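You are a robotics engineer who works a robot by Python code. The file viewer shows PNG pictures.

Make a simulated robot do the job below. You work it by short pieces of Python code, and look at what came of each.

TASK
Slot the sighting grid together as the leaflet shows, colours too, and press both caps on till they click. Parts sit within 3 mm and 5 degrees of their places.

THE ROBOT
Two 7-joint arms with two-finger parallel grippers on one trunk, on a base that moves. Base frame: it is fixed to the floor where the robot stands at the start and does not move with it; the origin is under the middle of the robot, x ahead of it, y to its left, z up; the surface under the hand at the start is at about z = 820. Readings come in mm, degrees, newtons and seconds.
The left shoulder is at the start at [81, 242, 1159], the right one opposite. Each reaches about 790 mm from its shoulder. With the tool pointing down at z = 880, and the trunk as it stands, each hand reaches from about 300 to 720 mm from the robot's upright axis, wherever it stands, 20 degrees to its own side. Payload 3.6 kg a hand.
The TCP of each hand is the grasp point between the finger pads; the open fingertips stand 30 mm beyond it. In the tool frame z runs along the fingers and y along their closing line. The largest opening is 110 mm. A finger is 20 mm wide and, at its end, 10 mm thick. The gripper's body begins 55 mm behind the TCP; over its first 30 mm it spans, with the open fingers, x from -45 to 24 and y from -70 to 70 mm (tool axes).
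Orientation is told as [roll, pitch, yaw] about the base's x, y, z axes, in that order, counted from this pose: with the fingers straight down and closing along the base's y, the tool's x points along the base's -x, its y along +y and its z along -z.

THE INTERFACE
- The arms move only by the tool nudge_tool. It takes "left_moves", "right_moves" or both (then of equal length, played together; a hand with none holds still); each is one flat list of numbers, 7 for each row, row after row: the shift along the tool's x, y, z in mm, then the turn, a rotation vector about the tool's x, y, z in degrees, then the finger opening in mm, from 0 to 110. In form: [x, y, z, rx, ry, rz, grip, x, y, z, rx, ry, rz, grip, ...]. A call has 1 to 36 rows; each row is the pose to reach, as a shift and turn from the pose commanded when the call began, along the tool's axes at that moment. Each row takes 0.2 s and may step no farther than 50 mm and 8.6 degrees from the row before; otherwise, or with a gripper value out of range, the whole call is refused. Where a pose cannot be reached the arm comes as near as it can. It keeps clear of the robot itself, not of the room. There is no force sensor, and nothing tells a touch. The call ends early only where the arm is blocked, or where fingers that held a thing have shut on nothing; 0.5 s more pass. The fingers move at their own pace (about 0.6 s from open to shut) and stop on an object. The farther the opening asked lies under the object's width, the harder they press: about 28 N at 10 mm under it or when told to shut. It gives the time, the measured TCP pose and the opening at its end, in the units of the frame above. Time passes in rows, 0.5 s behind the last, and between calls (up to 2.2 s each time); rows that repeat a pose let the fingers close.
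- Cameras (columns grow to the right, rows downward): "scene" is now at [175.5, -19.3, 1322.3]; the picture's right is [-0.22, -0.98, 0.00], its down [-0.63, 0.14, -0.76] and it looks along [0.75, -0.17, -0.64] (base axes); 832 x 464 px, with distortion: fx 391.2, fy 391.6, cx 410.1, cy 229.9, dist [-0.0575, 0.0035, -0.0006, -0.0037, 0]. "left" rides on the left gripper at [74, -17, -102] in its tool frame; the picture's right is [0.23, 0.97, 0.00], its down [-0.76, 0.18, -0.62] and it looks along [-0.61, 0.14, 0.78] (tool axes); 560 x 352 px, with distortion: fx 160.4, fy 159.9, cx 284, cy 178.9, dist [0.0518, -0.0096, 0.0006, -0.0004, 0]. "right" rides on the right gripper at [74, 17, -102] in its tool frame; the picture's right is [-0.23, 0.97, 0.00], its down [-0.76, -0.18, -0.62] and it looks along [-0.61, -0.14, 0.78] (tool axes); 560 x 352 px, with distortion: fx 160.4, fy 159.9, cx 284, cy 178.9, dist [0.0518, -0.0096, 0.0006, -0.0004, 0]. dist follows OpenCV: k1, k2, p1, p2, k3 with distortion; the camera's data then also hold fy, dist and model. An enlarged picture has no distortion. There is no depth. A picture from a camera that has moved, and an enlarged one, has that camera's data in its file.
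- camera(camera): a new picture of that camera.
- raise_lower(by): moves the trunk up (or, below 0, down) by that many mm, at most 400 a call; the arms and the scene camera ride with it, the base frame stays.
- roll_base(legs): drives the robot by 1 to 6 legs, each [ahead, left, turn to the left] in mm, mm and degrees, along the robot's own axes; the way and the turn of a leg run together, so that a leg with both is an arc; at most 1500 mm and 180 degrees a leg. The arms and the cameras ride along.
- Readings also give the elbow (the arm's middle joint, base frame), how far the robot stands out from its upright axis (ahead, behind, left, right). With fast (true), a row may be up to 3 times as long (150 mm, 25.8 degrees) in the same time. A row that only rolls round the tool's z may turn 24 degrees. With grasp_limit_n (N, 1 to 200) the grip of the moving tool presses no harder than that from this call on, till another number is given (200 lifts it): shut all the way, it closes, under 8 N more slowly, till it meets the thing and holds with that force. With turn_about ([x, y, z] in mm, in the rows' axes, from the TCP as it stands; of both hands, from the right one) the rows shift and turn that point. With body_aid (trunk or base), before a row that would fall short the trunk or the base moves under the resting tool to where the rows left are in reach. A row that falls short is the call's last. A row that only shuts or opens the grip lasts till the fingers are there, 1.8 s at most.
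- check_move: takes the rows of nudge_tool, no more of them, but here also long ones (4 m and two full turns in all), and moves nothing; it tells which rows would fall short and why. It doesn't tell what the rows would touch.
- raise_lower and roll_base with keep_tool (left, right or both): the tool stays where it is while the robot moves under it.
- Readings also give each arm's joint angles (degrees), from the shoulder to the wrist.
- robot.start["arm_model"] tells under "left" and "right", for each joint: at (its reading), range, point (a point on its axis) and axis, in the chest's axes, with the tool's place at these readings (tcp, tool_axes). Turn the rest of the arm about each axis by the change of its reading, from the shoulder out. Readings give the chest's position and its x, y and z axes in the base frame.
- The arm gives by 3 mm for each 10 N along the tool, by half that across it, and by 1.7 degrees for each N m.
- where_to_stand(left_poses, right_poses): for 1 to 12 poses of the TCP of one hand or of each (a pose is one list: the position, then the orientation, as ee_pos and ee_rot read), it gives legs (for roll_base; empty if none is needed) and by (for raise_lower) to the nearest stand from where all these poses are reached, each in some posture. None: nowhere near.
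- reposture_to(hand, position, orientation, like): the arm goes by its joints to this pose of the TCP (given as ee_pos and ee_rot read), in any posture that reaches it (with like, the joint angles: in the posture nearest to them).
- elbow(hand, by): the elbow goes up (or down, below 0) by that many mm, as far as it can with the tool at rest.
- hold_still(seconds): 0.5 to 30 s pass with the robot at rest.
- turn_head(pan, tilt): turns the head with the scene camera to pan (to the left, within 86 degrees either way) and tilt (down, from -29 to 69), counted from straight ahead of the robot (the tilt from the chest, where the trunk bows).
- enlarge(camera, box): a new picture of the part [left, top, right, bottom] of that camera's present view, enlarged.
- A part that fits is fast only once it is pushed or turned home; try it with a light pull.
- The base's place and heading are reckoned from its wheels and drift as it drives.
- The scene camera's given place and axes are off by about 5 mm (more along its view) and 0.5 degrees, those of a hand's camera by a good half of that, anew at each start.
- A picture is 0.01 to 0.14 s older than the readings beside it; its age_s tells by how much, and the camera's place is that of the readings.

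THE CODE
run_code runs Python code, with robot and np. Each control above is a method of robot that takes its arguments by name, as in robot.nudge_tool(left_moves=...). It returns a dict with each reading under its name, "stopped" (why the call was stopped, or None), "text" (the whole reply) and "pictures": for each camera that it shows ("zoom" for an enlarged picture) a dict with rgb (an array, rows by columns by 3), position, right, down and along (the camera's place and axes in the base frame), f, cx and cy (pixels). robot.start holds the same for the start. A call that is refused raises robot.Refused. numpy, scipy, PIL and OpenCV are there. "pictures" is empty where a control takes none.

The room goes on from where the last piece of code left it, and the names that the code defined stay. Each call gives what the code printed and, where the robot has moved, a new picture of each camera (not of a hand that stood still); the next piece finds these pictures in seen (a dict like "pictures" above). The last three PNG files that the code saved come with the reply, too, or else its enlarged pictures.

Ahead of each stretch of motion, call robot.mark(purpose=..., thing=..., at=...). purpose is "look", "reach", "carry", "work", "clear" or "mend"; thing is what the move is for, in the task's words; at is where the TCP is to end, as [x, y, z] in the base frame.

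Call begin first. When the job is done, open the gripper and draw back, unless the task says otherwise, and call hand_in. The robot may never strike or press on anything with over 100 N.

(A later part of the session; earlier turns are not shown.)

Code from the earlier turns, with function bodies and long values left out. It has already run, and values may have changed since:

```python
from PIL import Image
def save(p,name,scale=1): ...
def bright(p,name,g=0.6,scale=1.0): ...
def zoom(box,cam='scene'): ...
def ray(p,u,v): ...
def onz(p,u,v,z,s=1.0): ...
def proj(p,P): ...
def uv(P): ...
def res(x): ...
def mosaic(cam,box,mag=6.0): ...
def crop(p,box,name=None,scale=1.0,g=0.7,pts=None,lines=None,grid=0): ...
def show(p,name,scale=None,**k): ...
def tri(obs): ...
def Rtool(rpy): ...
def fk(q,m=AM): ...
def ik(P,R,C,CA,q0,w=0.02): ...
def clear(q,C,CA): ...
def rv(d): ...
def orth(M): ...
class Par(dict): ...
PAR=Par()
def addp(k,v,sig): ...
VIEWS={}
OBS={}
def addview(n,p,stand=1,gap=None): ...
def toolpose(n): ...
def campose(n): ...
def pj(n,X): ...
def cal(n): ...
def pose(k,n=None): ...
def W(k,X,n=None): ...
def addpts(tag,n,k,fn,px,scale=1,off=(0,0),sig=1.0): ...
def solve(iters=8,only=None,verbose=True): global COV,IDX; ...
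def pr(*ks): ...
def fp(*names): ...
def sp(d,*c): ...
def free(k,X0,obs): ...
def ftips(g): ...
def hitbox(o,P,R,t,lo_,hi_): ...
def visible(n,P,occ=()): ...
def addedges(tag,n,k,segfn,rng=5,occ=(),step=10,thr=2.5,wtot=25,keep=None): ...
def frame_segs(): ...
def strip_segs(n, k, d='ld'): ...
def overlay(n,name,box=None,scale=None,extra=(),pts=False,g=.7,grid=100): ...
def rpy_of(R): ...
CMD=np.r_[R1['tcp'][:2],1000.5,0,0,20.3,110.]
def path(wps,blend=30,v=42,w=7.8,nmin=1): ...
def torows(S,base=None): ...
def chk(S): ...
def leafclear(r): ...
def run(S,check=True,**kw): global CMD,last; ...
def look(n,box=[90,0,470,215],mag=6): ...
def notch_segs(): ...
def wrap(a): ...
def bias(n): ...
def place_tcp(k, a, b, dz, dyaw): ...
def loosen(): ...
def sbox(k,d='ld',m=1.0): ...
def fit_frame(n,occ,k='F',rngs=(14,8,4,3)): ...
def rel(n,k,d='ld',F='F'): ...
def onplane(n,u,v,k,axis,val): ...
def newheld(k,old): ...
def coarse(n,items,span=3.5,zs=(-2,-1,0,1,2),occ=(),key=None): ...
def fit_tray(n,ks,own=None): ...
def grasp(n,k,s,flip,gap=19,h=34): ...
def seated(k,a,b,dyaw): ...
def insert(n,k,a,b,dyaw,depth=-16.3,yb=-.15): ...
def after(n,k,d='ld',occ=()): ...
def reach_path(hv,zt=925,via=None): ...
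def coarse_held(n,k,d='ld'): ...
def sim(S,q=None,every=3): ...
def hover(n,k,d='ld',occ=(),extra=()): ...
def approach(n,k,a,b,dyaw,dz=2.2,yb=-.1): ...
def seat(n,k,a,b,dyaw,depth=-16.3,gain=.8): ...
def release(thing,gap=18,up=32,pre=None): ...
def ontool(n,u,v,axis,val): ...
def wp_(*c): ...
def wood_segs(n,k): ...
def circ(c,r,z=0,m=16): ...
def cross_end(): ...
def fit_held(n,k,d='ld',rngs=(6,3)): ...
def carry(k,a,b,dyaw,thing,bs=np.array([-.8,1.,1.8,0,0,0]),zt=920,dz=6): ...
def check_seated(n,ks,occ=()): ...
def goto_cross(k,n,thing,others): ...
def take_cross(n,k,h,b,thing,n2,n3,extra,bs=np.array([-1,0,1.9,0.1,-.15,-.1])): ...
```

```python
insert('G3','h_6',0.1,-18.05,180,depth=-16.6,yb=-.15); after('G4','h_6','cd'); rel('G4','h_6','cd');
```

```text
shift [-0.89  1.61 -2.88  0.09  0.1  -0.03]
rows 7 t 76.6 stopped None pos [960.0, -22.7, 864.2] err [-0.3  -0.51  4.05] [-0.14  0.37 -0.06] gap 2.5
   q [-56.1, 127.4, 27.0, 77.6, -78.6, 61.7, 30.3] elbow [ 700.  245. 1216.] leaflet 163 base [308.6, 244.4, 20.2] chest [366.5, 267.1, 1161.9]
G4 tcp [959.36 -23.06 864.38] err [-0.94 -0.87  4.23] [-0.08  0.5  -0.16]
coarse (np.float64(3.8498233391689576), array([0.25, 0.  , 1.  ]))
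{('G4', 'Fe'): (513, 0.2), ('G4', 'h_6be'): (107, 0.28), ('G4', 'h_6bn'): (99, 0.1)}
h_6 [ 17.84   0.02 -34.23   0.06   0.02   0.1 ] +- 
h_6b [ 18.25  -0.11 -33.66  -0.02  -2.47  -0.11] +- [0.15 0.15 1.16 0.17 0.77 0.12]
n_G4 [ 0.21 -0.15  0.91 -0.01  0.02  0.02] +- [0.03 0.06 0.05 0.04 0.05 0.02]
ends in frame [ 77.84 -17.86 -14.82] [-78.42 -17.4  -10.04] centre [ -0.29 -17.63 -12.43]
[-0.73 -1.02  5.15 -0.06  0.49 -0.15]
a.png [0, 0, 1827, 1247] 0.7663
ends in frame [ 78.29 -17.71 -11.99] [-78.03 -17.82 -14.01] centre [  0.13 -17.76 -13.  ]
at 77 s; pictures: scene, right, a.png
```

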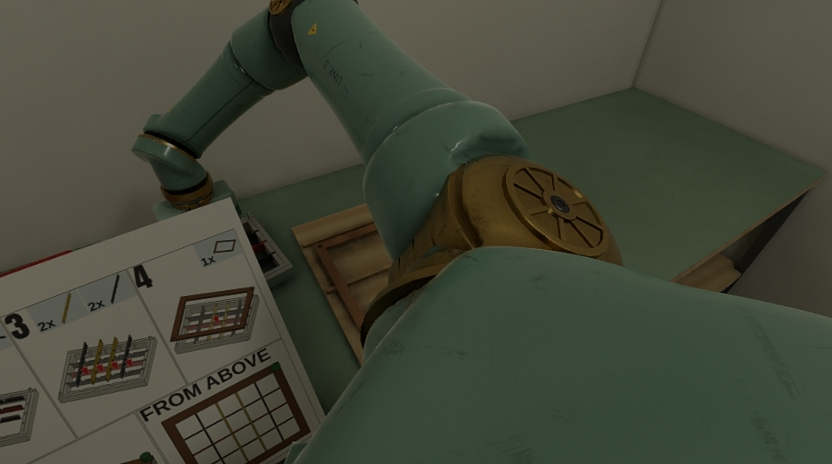

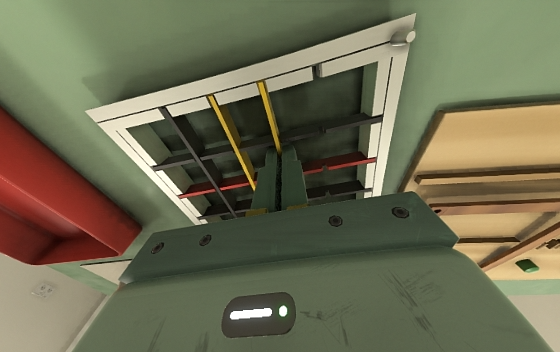

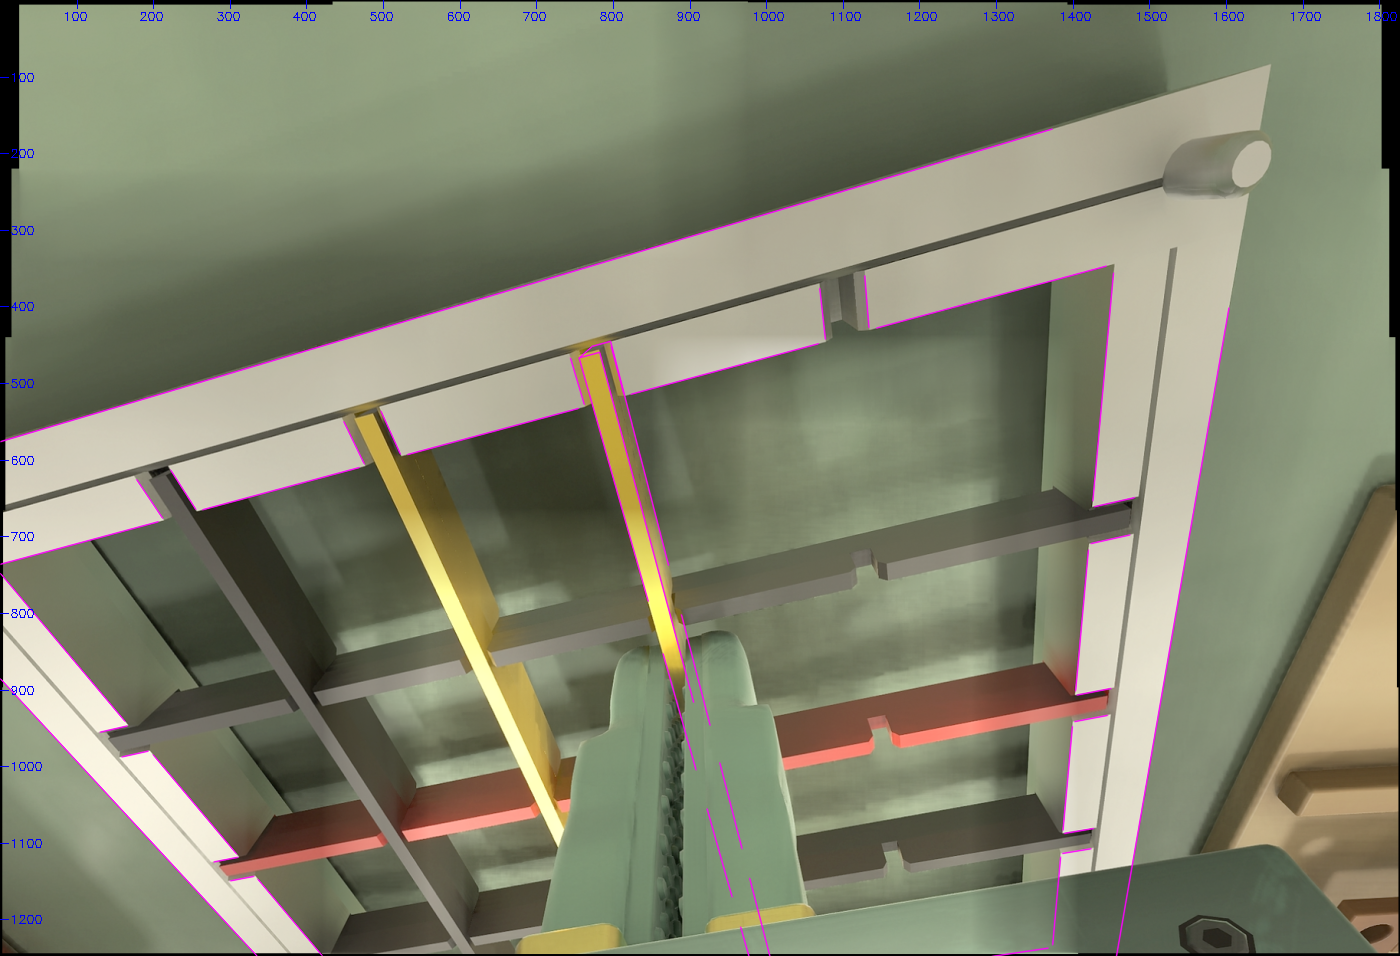

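```python
G4=VIEWS['G4'];E4=VIEWS['E4']
a=crop(G4,[700,400,1000,960],scale=2,g=.6,grid=50); b=crop(E4,[700,400,1000,960],scale=2,g=.6,grid=50); Image.fromarray(np.hstack([a,b])).save('a.png')
a=crop(G4,[730,425,830,535],scale=6,g=.6,grid=20); b=crop(E4,[730,425,830,535],scale=6,g=.6,grid=20); Image.fromarray(np.hstack([a,b])).save('b.png')
z=zoom([170,190,308,290]); bright(z,'c.png',scale=1.3)
```

```text
at 77 s; pictures: a.png, b.png, c.png
```

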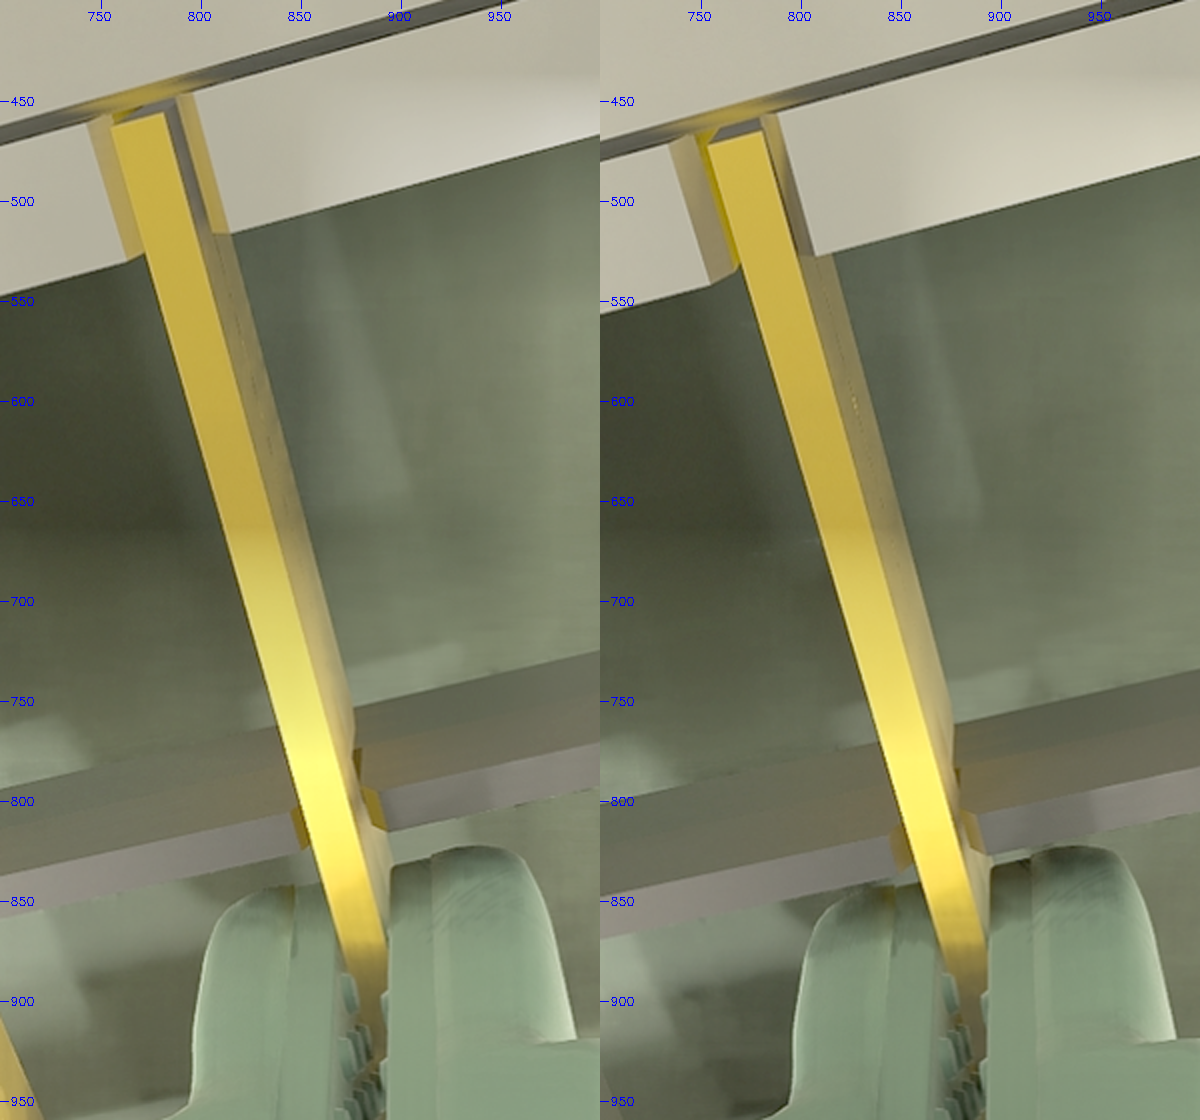

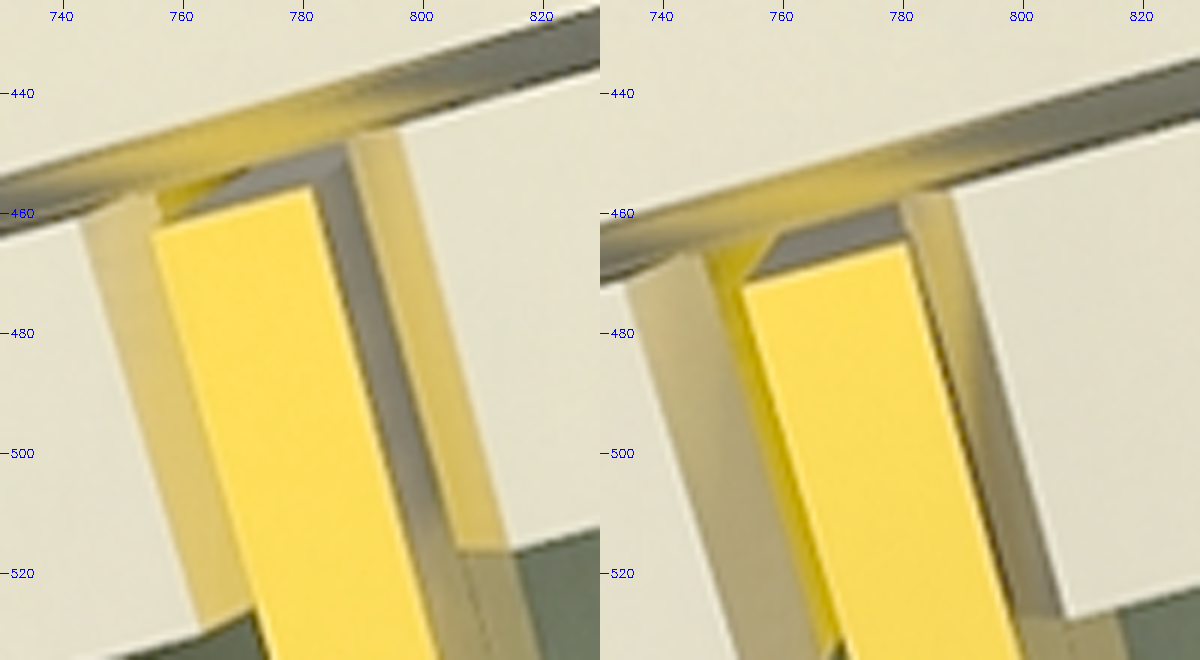

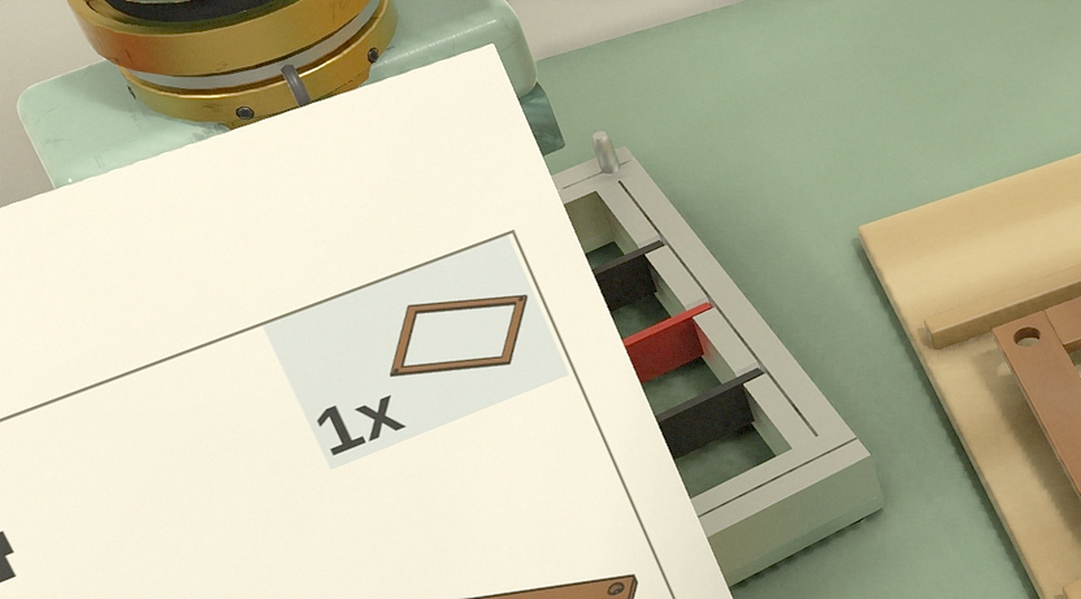

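```python
robot.mark(purpose='mend',thing='yellow cross strip',at=(CMD[:3]+[0,0,3]).round(0).tolist())
c=CMD+[0,0,3,0,0,0,0]; run(np.array([c,np.r_[c[:6],22]]))
G5=look('G5',[130,0,440,215]); seated('P_C3',0,-18,180)
oc=[sbox('P_C3','cd',3)]
def localize(n,oc=()):
    coarse(n,[('F',frame_segs())],occ=oc); fit_frame(n,oc,rngs=(5,3)); print('bias',bias(n))
localize('G5',oc)
def top_segs(d='cd'):
    L,T,Hh=PAR[d]; return [[[-L/2,s*T/2,Hh],[L/2,s*T/2,Hh]] for s in(1,-1)]+[[[s*L/2,-T/2,Hh],[s*L/2,T/2,Hh]] for s in(1,-1)]
overlay('G5','a.png',[500,380,1300,1247],extra=[('P_C3',top_segs())]); crop(G5,[650,400,1100,1247],'b.png',1.4)
check_seated('G5',['P_C3'])
```

```text
rows 2 t 77.6 stopped None pos [959.9, -23.5, 864.0] err [-0.4  -1.31  0.85] [ 0.16 -0.13  0.04] gap 22.1
   q [-56.3, 127.6, 27.1, 77.2, -78.0, 62.5, 29.4] elbow [ 702.  245. 1217.] leaflet 163 base [308.7, 244.4, 20.2] chest [369.1, 268.6, 1160.8]
G5 tcp [959.66 -21.5  864.67] err [-0.64  0.69  1.52] [ 0.18 -0.33 -0.09]
coarse (np.float64(3.8726384939902534), array([ 0., -1.,  0.]))
bias [-0.66 -0.31  1.48  0.15 -0.33 -0.11]
a.png [500, 380, 1300, 1247] 1.2687
P_C3 ends in frame [ 78.17 -17.7  -16.03] [-78.17 -17.91 -15.32] centre [ -0.   -17.81 -15.68]
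at 78 s; pictures: scene, right, a.png, b.png
```

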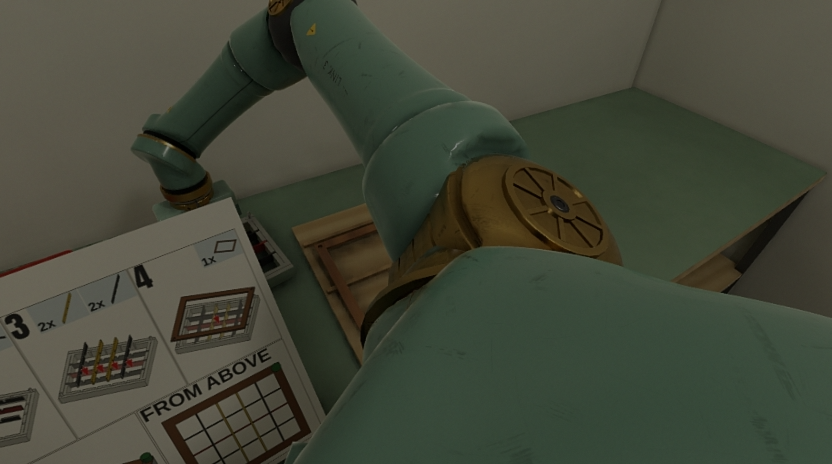

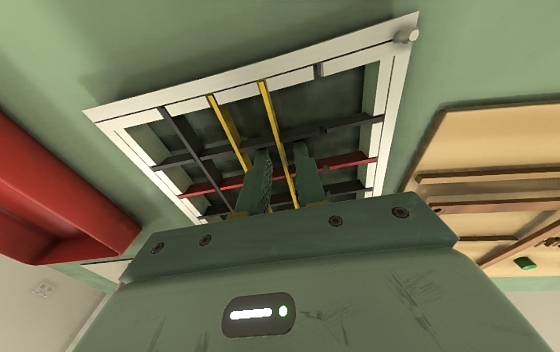

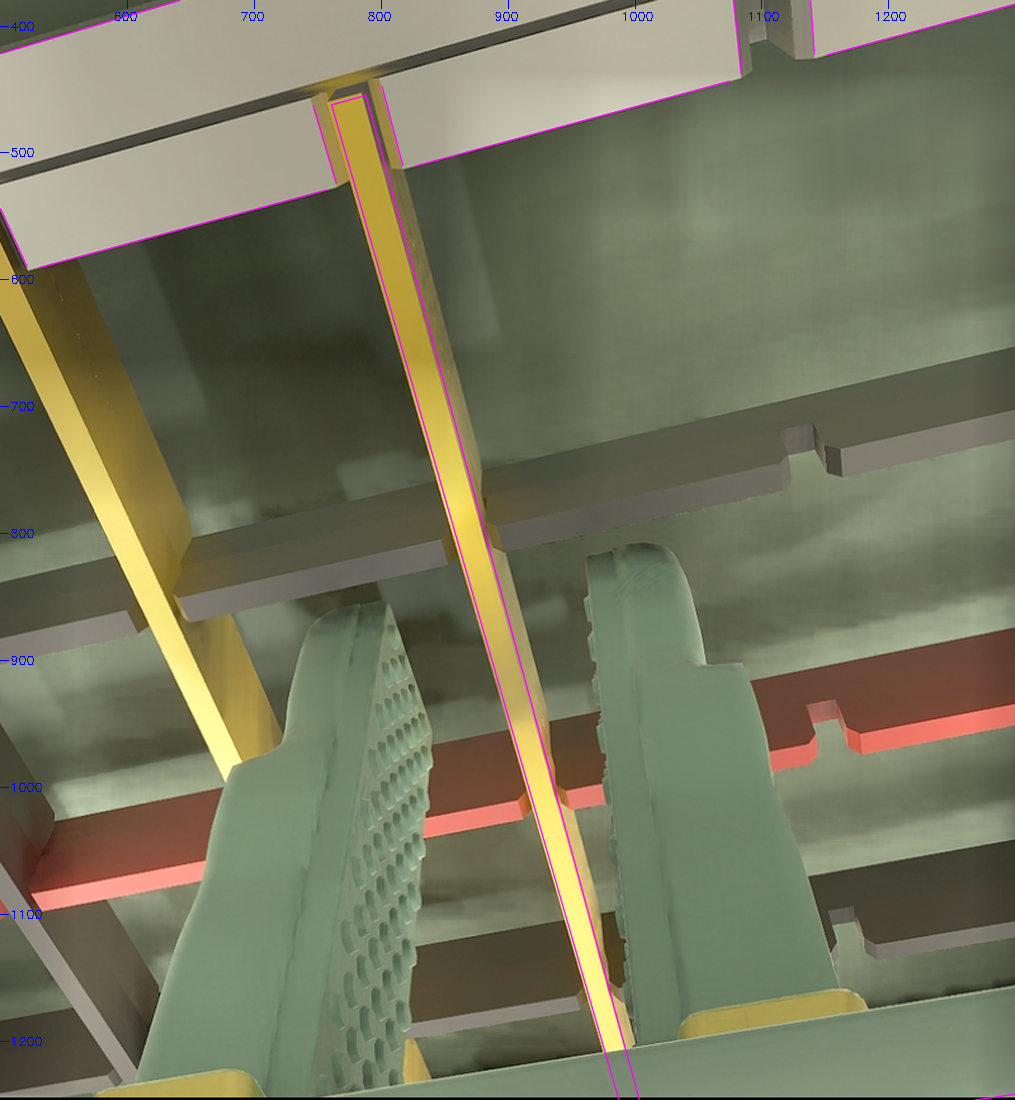

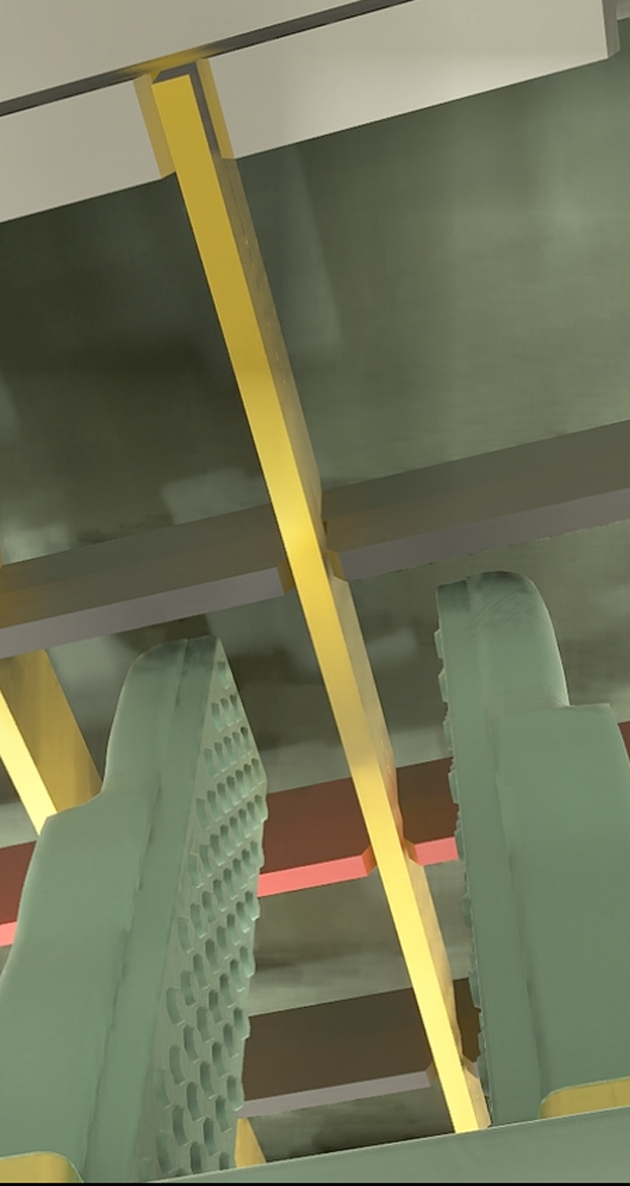

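```python
def mouth(dz_fn,b=-17.7):
    P=[]
    for c in(36,0,-36):
        for a in(c+3.06,c-3.06): P.append([a,b-1.5,-16.3+dz_fn(a)])
    return pj('G5',W('F',P))
q0=mouth(lambda a:0); q1=mouth(lambda a:(78-a)*0.04); print(q0,q1)
ims=[]
for i in range(3):
    c=q0[2*i].round().astype(int); ims.append(crop(G5,[c[0]-40,c[1]-45,c[0]+40,c[1]+115],scale=6,g=1.2,grid=20,pts=[q0[2*i]],lines=[(q1[2*i]+[1,0],q1[2*i]+[6,0])]))
h=min(i.shape[0] for i in ims); Image.fromarray(np.hstack([i[:h] for i in ims])).save('a.png')
```

```text
[[ 877.24  738.48]
 [ 887.41  776.98]
 [ 930.38  939.61]
 [ 938.02  968.53]
 [ 970.9  1092.97]
 [ 976.85 1115.49]] [[ 877.07  742.63]
 [ 887.32  782.04]
 [ 930.88  949.49]
 [ 938.67  979.44]
 [ 972.34 1108.87]
 [ 978.46 1132.39]]
at 78 s; pictures: a.png
```

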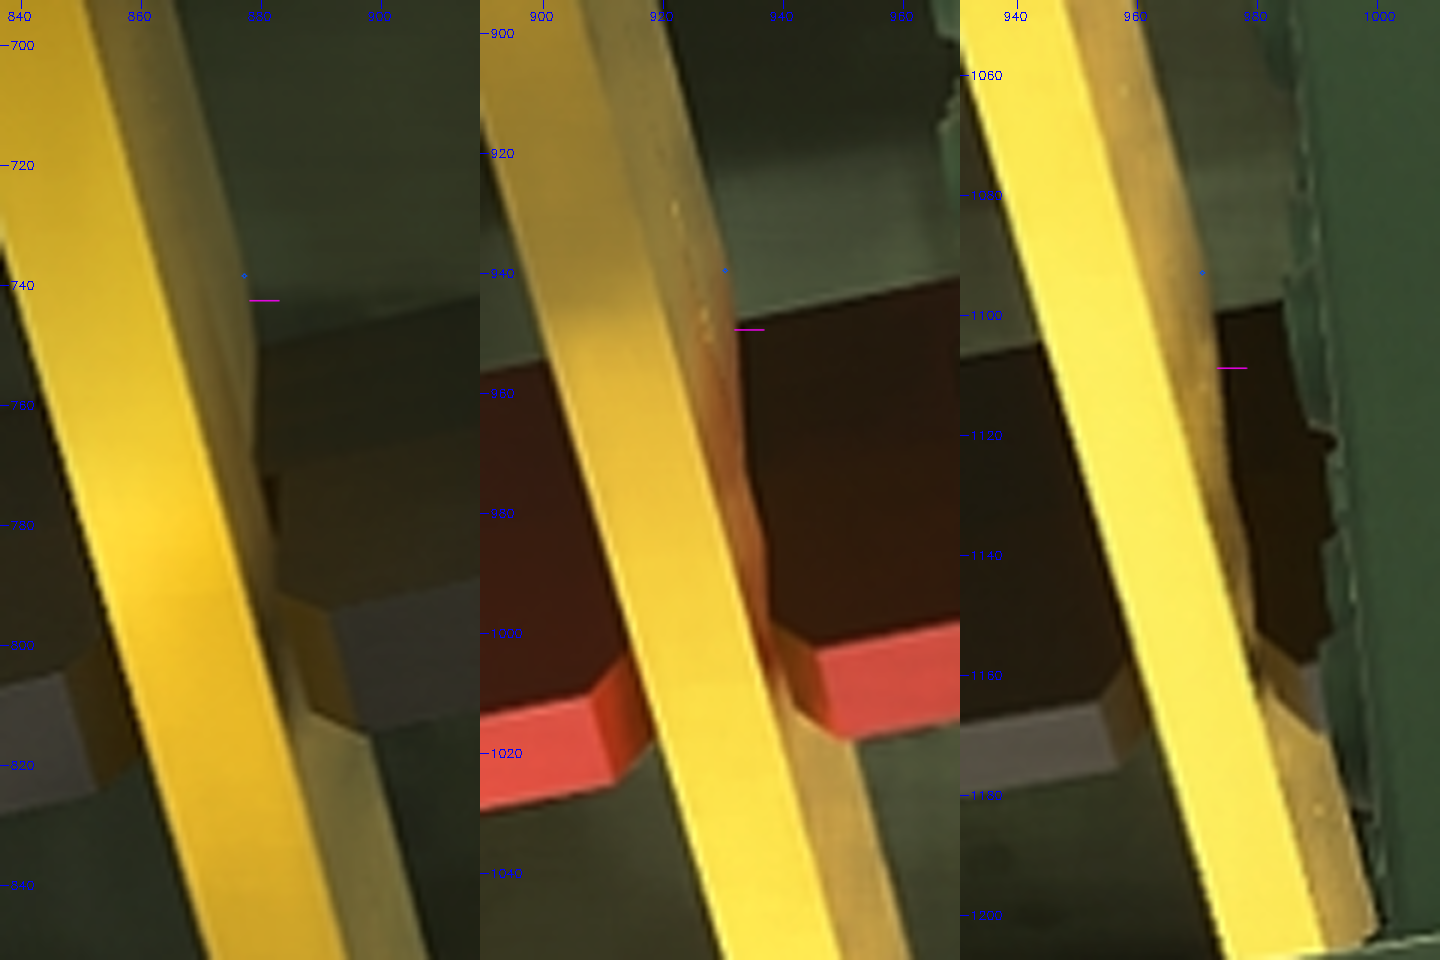

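```python
for t in [t for t in OBS if t[0]=='G5']: del OBS[t]
robot.mark(purpose='clear',thing='yellow cross strip',at=(CMD[:3]+[0,0,30]).round(0).tolist())
run(np.array([CMD+[0,0,30*s,0,0,0,0] for s in(.15,.5,1)]))
goto_cross('CB2','H1','black cross strip',[])
```

```text
rows 3 t 78.5 stopped None pos [960.0, -24.2, 894.9] err [-0.3  -2.01  1.75] [ 0.06 -0.13  0.04] gap 22.1
   q [-50.7, 127.1, 25.2, 79.0, -78.8, 66.3, 28.3] elbow [ 699.  236. 1236.] leaflet 172 base [308.6, 244.4, 20.2] chest [368.8, 268.5, 1160.8]
rows 13 t 81.6 stopped None pos [689.9, -331.6, 888.7] err [-0.02 -3.26  1.37] [ 0.1 -0.3  0.2] gap 16.2
   q [38.3, 121.9, -84.9, 96.1, -67.3, 48.9, -4.6] elbow [ 559.   27. 1281.] leaflet 299 base [308.6, 244.4, 20.2] chest [368.3, 267.2, 1161.7]
H1 tcp [ 689.72 -328.23  889.46] err [-0.2   0.11  2.13] [ 0.03 -0.29  0.18]
coarse (np.float64(3.0983640286157934), array([-1.25, -1.25, -1.  ]))
{('H1', 'CB2e'): (88, 1.3)}
CB2 [ 673.27 -318.69  -28.69] +- [0.18 0.17 0.04]
n_H1 [-0.93 -1.13 -0.11 -0.05  0.04 -0.01] +- [0.18 0.16 0.34 0.07 0.07 0.05]
bias [-1.13 -1.02  2.01  0.09 -0.3   0.17]
a.png [0, 0, 1883, 1247] 0.7435
at 82 s; pictures: scene, right, a.png
```

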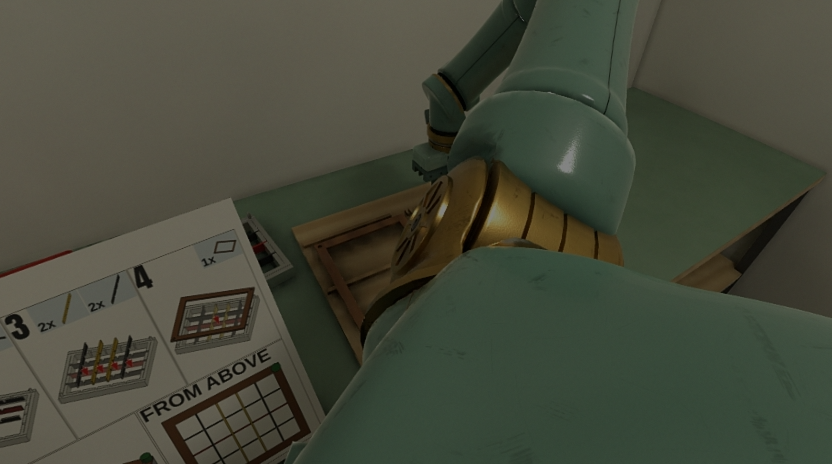

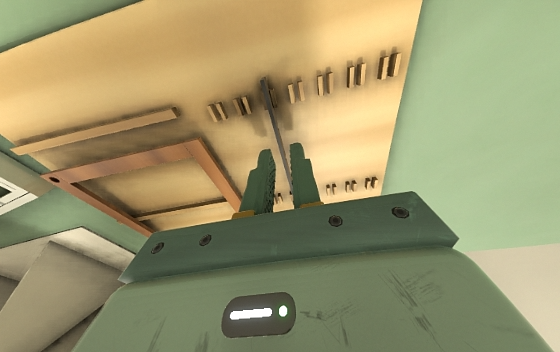

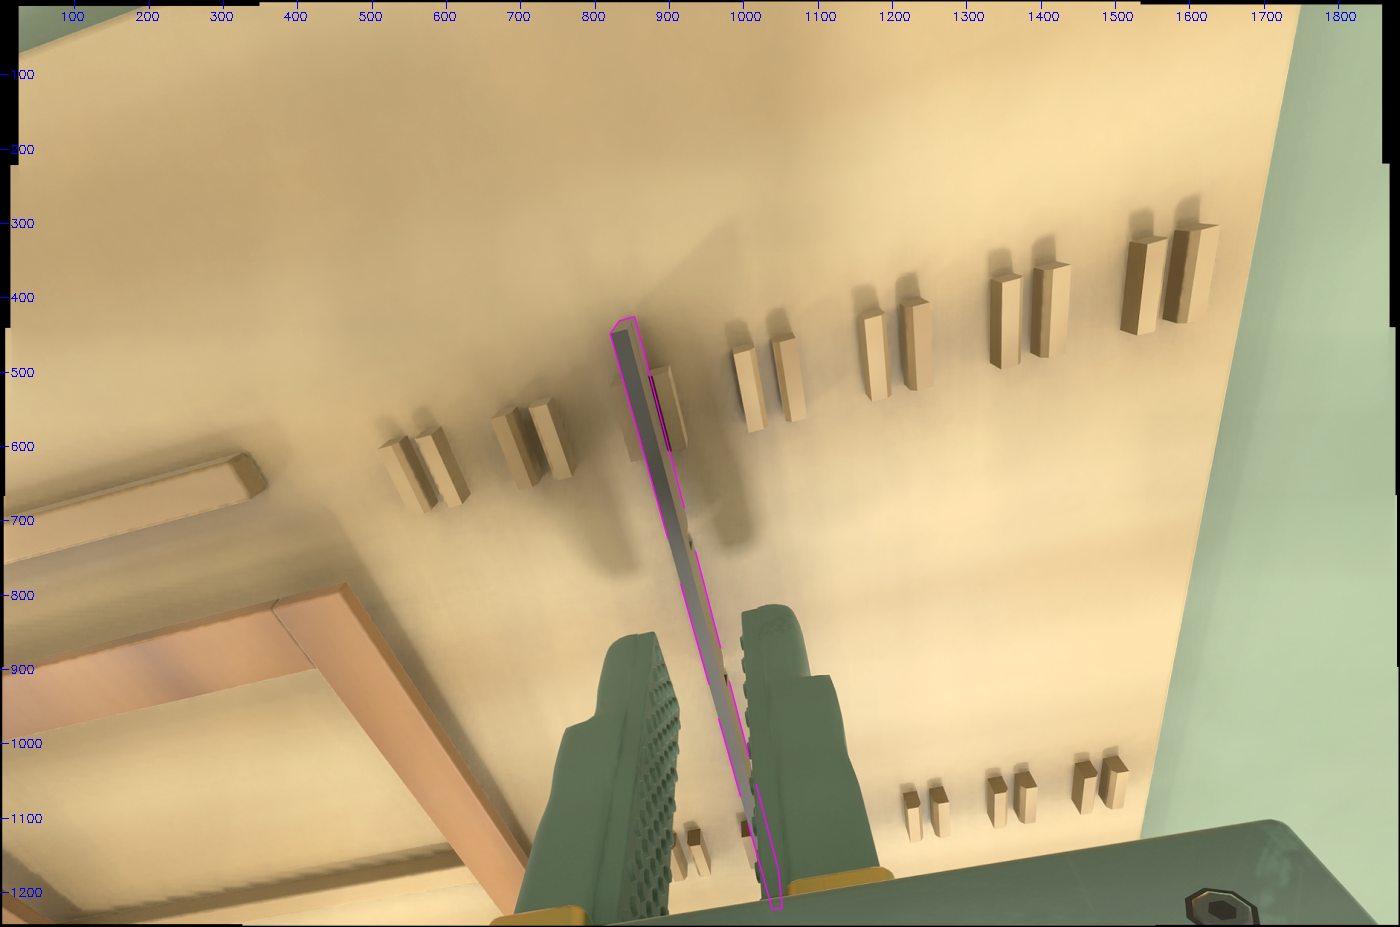

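```python
seated('P_C3',0,-18,180)
take_cross('H1','CB2','h_7',-54,'black cross strip','H2','H3',['P_C2','P_C3'],bs=np.array([-.8,-.6,1.6,0.05,-.22,-.2]))
check_seated('H3',['P_C1','P_C2','P_C3'],[sbox('h_7','cd')])
crop(VIEWS['H3'],[300,450,1250,1247],'c.png',1.4);
```

```text
grasp [ 690.18 -326.32  861.27   -0.09    0.3   151.25]
rows 5 t 83.1 stopped None pos [688.9, -327.1, 862.9] err [-1.28 -0.78  1.63] [ 0.09 -0.2  -0.05] gap 2.1
   q [38.1, 118.7, -87.2, 95.5, -67.3, 44.3, -1.7] elbow [ 568.   28. 1268.] leaflet 300 base [308.6, 244.4, 20.2] chest [368.2, 267.1, 1161.7]
H2 tcp [ 688.46 -327.03  862.46] err [-1.73 -0.71  1.19] [ 0.13 -0.27 -0.06]
held shift (np.float32(2.0888464), np.float64(-0.900000000000011))
h_7 [ 17.09  -0.15 -33.82  -0.06   0.05   0.15] +- [0.09 0.07 0.48 0.12 0.17 0.05]
b.png [0, 0, 634, 817] 0.8
to [948.06 -56.77 881.98  -0.05   0.17 160.93]
rows 13 t 86.1 stopped None pos [947.9, -58.8, 882.6] err [-0.16 -2.03  0.62] [-0.15 -0.17 -0.13] gap 2.1
   q [-50.3, 121.0, 25.3, 80.3, -82.9, 66.3, 26.3] elbow [ 697.  206. 1221.] leaflet 184 base [308.6, 244.4, 20.2] chest [368.4, 267.3, 1161.7]
H3 tcp [947.1  -57.48 884.25] err [-0.96 -0.71  2.27] [-0.19 -0.23 -0.21]
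coarse (np.float64(3.854812338950192), array([ 0.75, -0.5 ,  0.  ]))
{('H3', 'Fe'): (497, 0.16), ('H3', 'h_7e'): (105, 0.2), ('H3', 'h_7n'): (104, 0.17)}
F [948.75  -0.57 -19.12] +- [0.12 0.14 0.03]
h_7 [ 17.15  -0.07 -33.87   0.12  -0.     0.09] +- [0.19 0.08 0.5  0.12 0.18 0.05]
n_H3 [ 0.54 -0.42 -0.39 -0.03 -0.02  0.04] +- [0.15 0.13 0.15 0.05 0.06 0.03]
ends in frame [ 78.73 -54.34   6.14] [-77.61 -54.27   6.24] centre [  0.56 -54.31   6.19]
bias [-0.42 -1.13  1.88 -0.17 -0.21 -0.17]
a.png [0, 0, 2213, 1247] 0.6326
P_C1 ends in frame [ 78.01  53.23 -15.81] [-78.34  53.26 -15.92] centre [ -0.16  53.25 -15.86]
P_C2 ends in frame [ 78.22  17.39 -15.8 ] [-78.12  17.36 -15.82] centre [  0.05  17.37 -15.81]
P_C3 ends in frame [ 78.25 -17.88 -15.92] [-78.09 -18.07 -15.68] centre [  0.08 -17.98 -15.8 ]
at 86 s; pictures: scene, right, b.png, a.png, c.png
```

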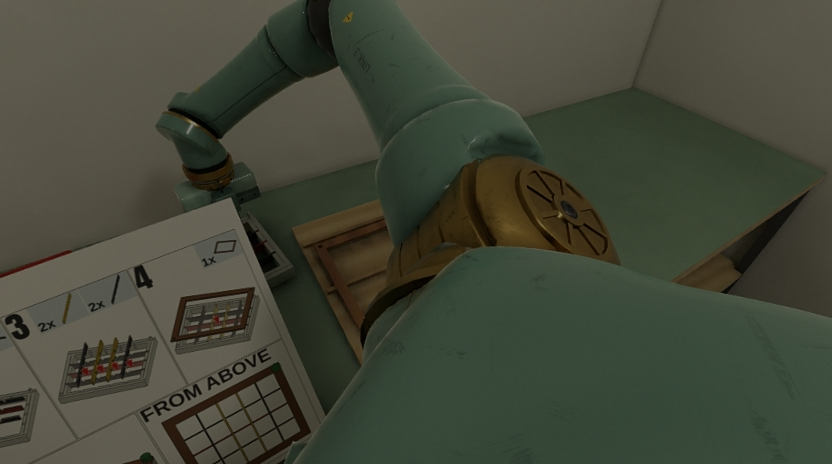

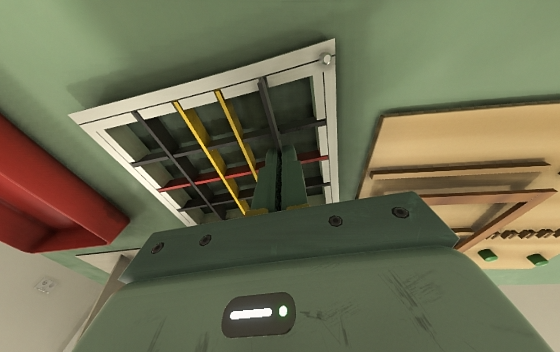

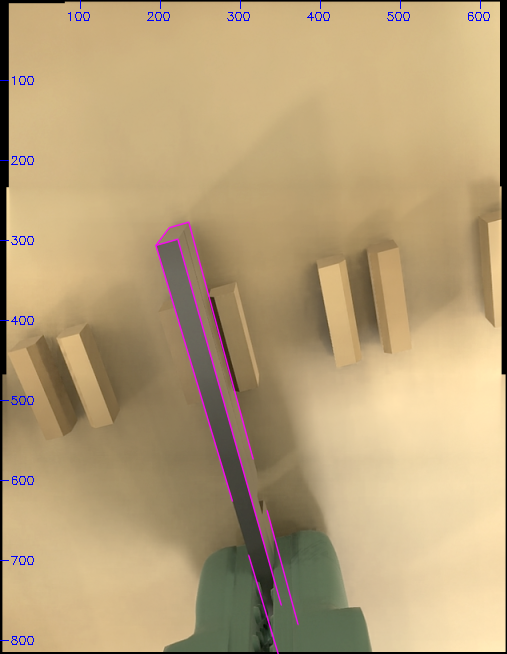

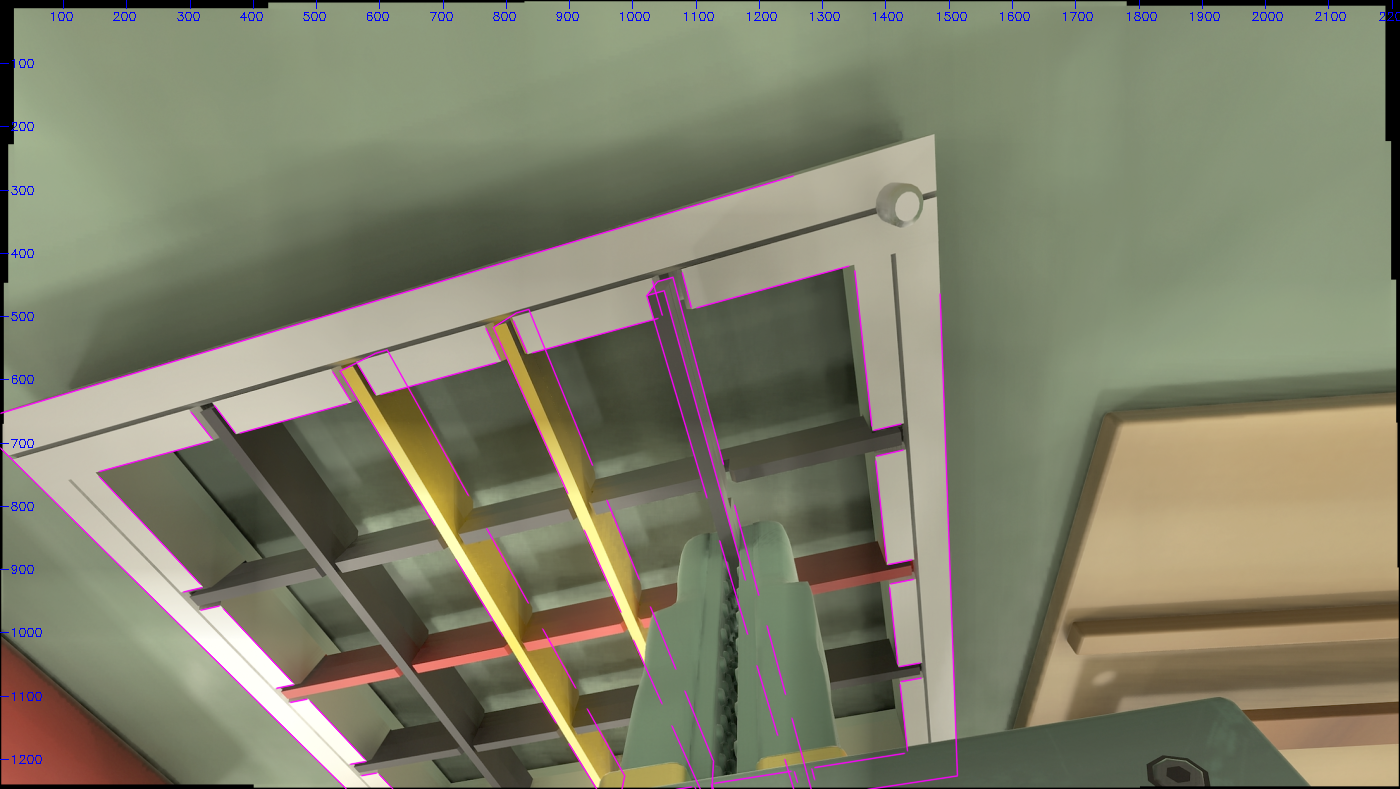

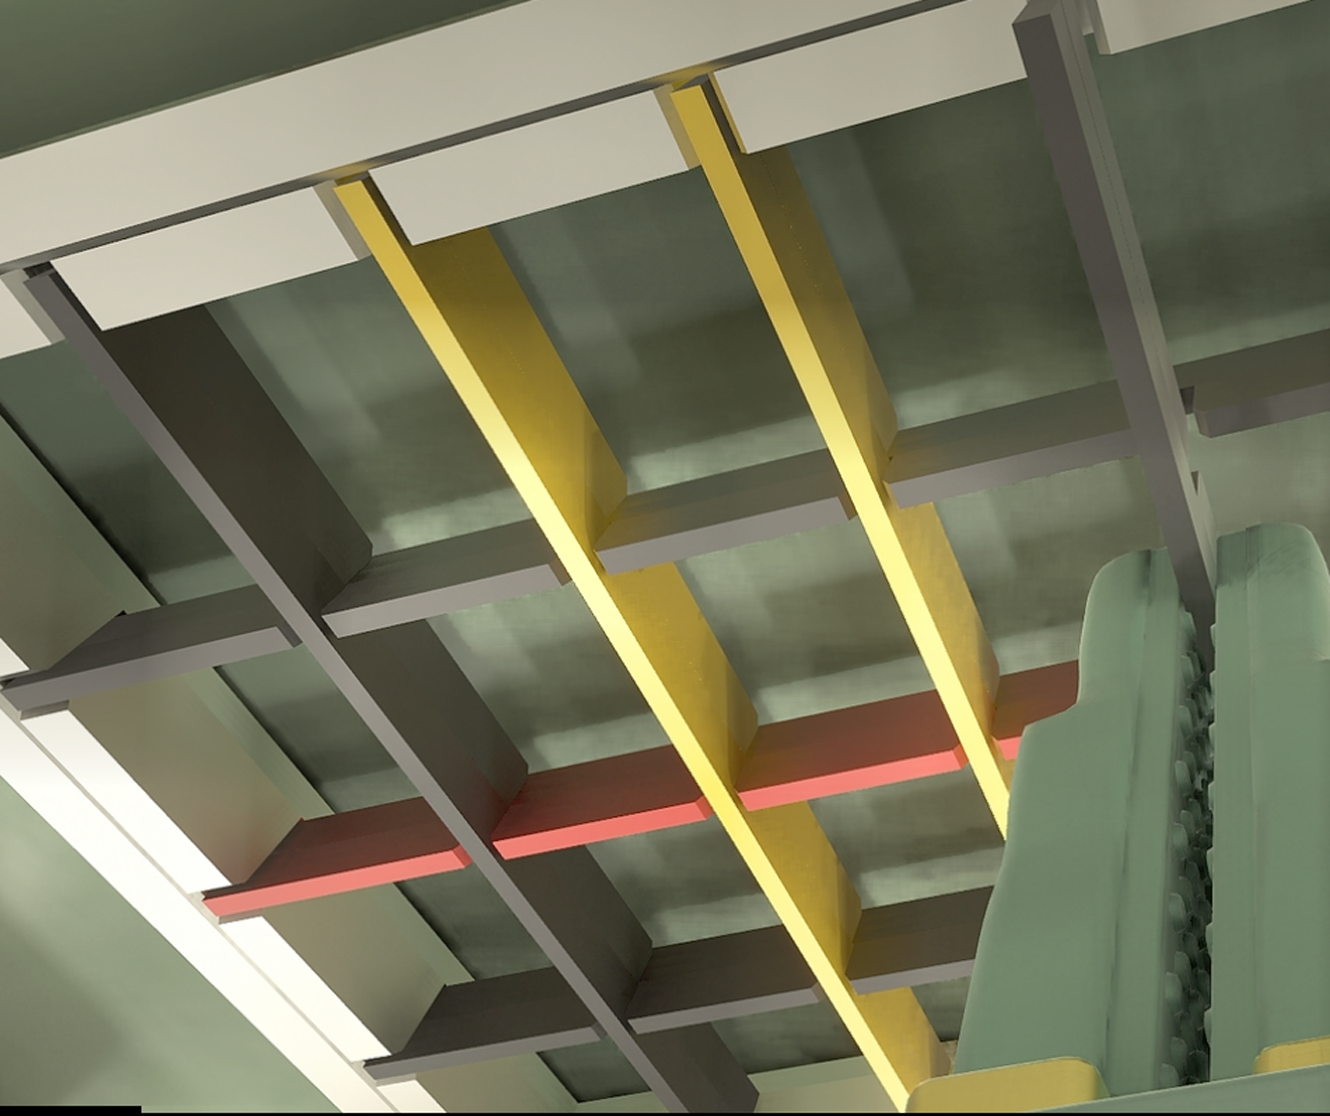

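```python
insert('H3','h_7',0.05,-54.15,180,depth=-16.3,yb=-.15); after('H4','h_7','cd'); rel('H4','h_7','cd');
```

```text
shift [-0.43  0.38 -3.68  0.22  0.04  0.02]
rows 7 t 88.0 stopped None pos [947.9, -57.9, 861.1] err [ 0.27 -1.51  1.59] [-0.07  0.49 -0.14] gap 2.1
   q [-53.8, 121.7, 25.8, 79.8, -82.3, 62.4, 28.3] elbow [ 699.  215. 1212.] leaflet 177 base [308.6, 244.4, 20.2] chest [367.9, 267.5, 1161.8]
H4 tcp [947.68 -58.52 862.99] err [ 0.05 -2.13  3.49] [-0.03  0.47 -0.15]
coarse (np.float64(3.8698036014158443), array([-1. ,  1.5,  0. ]))
{('H4', 'Fe'): (360, 0.16), ('H4', 'h_7be'): (96, 0.58), ('H4', 'h_7bn'): (100, 0.63)}
h_7 [ 17.15  -0.07 -33.87   0.12  -0.     0.09] +- 
h_7b [ 17.38  -0.02 -32.4    0.04  -2.43   0.03] +- [0.14 0.15 1.1  0.17 0.5  0.1 ]
n_H4 [-0.79  1.34  0.25  0.07  0.    0.  ] +- [0.03 0.04 0.08 0.04 0.06 0.02]
ends in frame [ 77.91 -54.16 -15.58] [-78.36 -54.01 -10.74] centre [ -0.23 -54.09 -13.16]
[-0.74 -0.78  3.74 -0.1   0.44 -0.15]
a.png [0, 0, 1827, 1247] 0.7663
ends in frame [ 78.19 -54.03 -13.74] [-78.15 -54.05 -15.52] centre [  0.02 -54.04 -14.63]
at 88 s; pictures: scene, right, a.png
```

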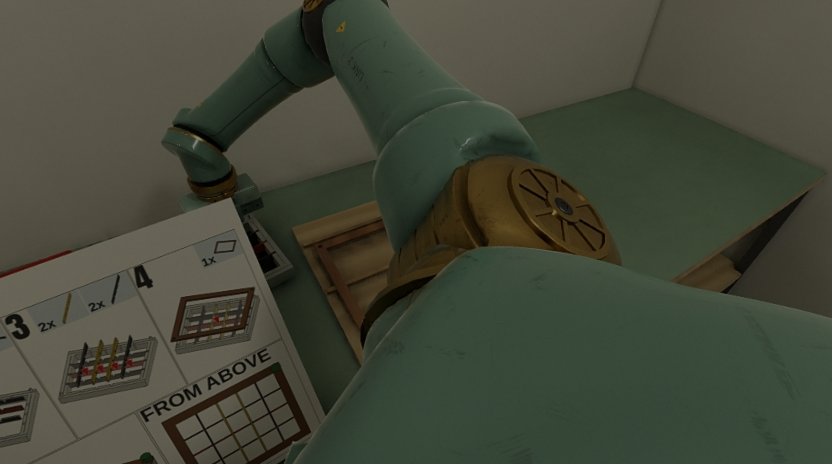

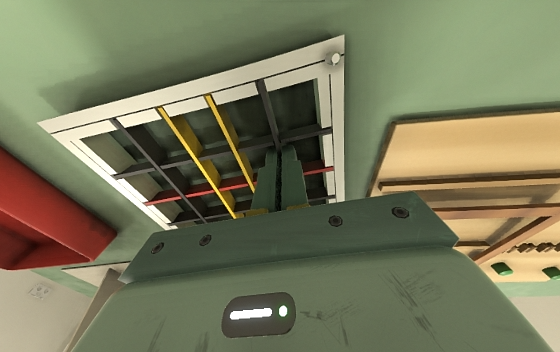

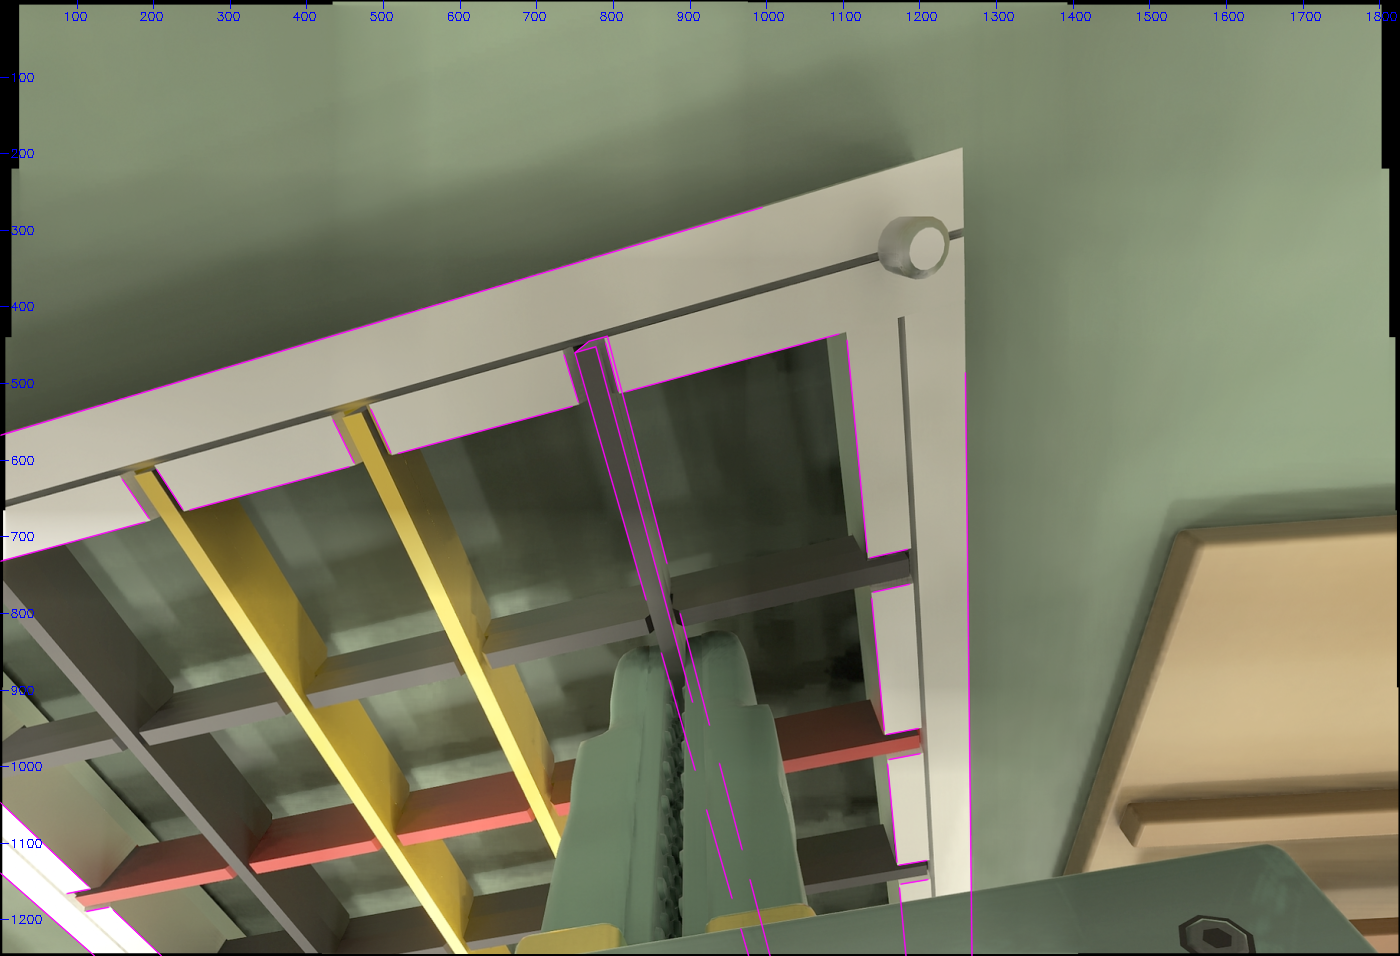

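```python
robot.mark(purpose='clear',thing='black cross strip',at=(CMD[:3]+[0,0,32]).round(0).tolist())
c=CMD+[0,0,2,0,0,0,0]; run(np.array([c,np.r_[c[:6],24]]))
H5=look('H5',[130,0,440,215]); seated('P_C4',0,-54,180)
localize('H5',[sbox('P_C4','cd',3)])
overlay('H5','b.png',[500,380,1300,1247],extra=[('P_C4',top_segs())])
def mouths(n,b,name):
    def mouth(fn): return pj(n,W('F',[[a,b-1.5,-16.3+fn(a)] for a in(39.06,3.06,-32.94)]))
    q0=mouth(lambda a:0); q1=mouth(lambda a:(78-a)*0.04); ims=[]
    for i in range(3):
        c=q0[i].round().astype(int); ims.append(crop(VIEWS[n],[c[0]-40,c[1]-45,c[0]+40,c[1]+115],scale=6,g=.8,grid=20,pts=[q0[i]],lines=[(q1[i]+[1,0],q1[i]+[6,0])]))
    h=min(i.shape[0] for i in ims); Image.fromarray(np.hstack([i[:h] for i in ims])).save(name)
mouths('H5',-54,'a.png')
z=zoom([200,195,338,290]); bright(z,'c.png',scale=1.3)
```

```text
rows 2 t 88.6 stopped None pos [945.3, -56.9, 862.4] err [-2.33 -0.51  0.89] [ 0.03 -0.11 -0.14] gap 24.3
   q [-53.9, 121.9, 25.8, 79.5, -81.9, 63.2, 27.6] elbow [ 699.  211. 1212.] leaflet 178 base [308.6, 244.4, 20.2] chest [368.4, 267.3, 1161.7]
H5 tcp [945.76 -56.26 862.22] err [-1.87  0.13  0.71] [ 0.12 -0.21 -0.17]
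coarse (np.float64(3.8513124356059687), array([ 0.5, -0.5,  1. ]))
bias [-1.45 -0.49  2.05  0.02 -0.2  -0.18]
b.png [500, 380, 1300, 1247] 1.2687
at 89 s; pictures: scene, right, b.png, a.png, c.png
```

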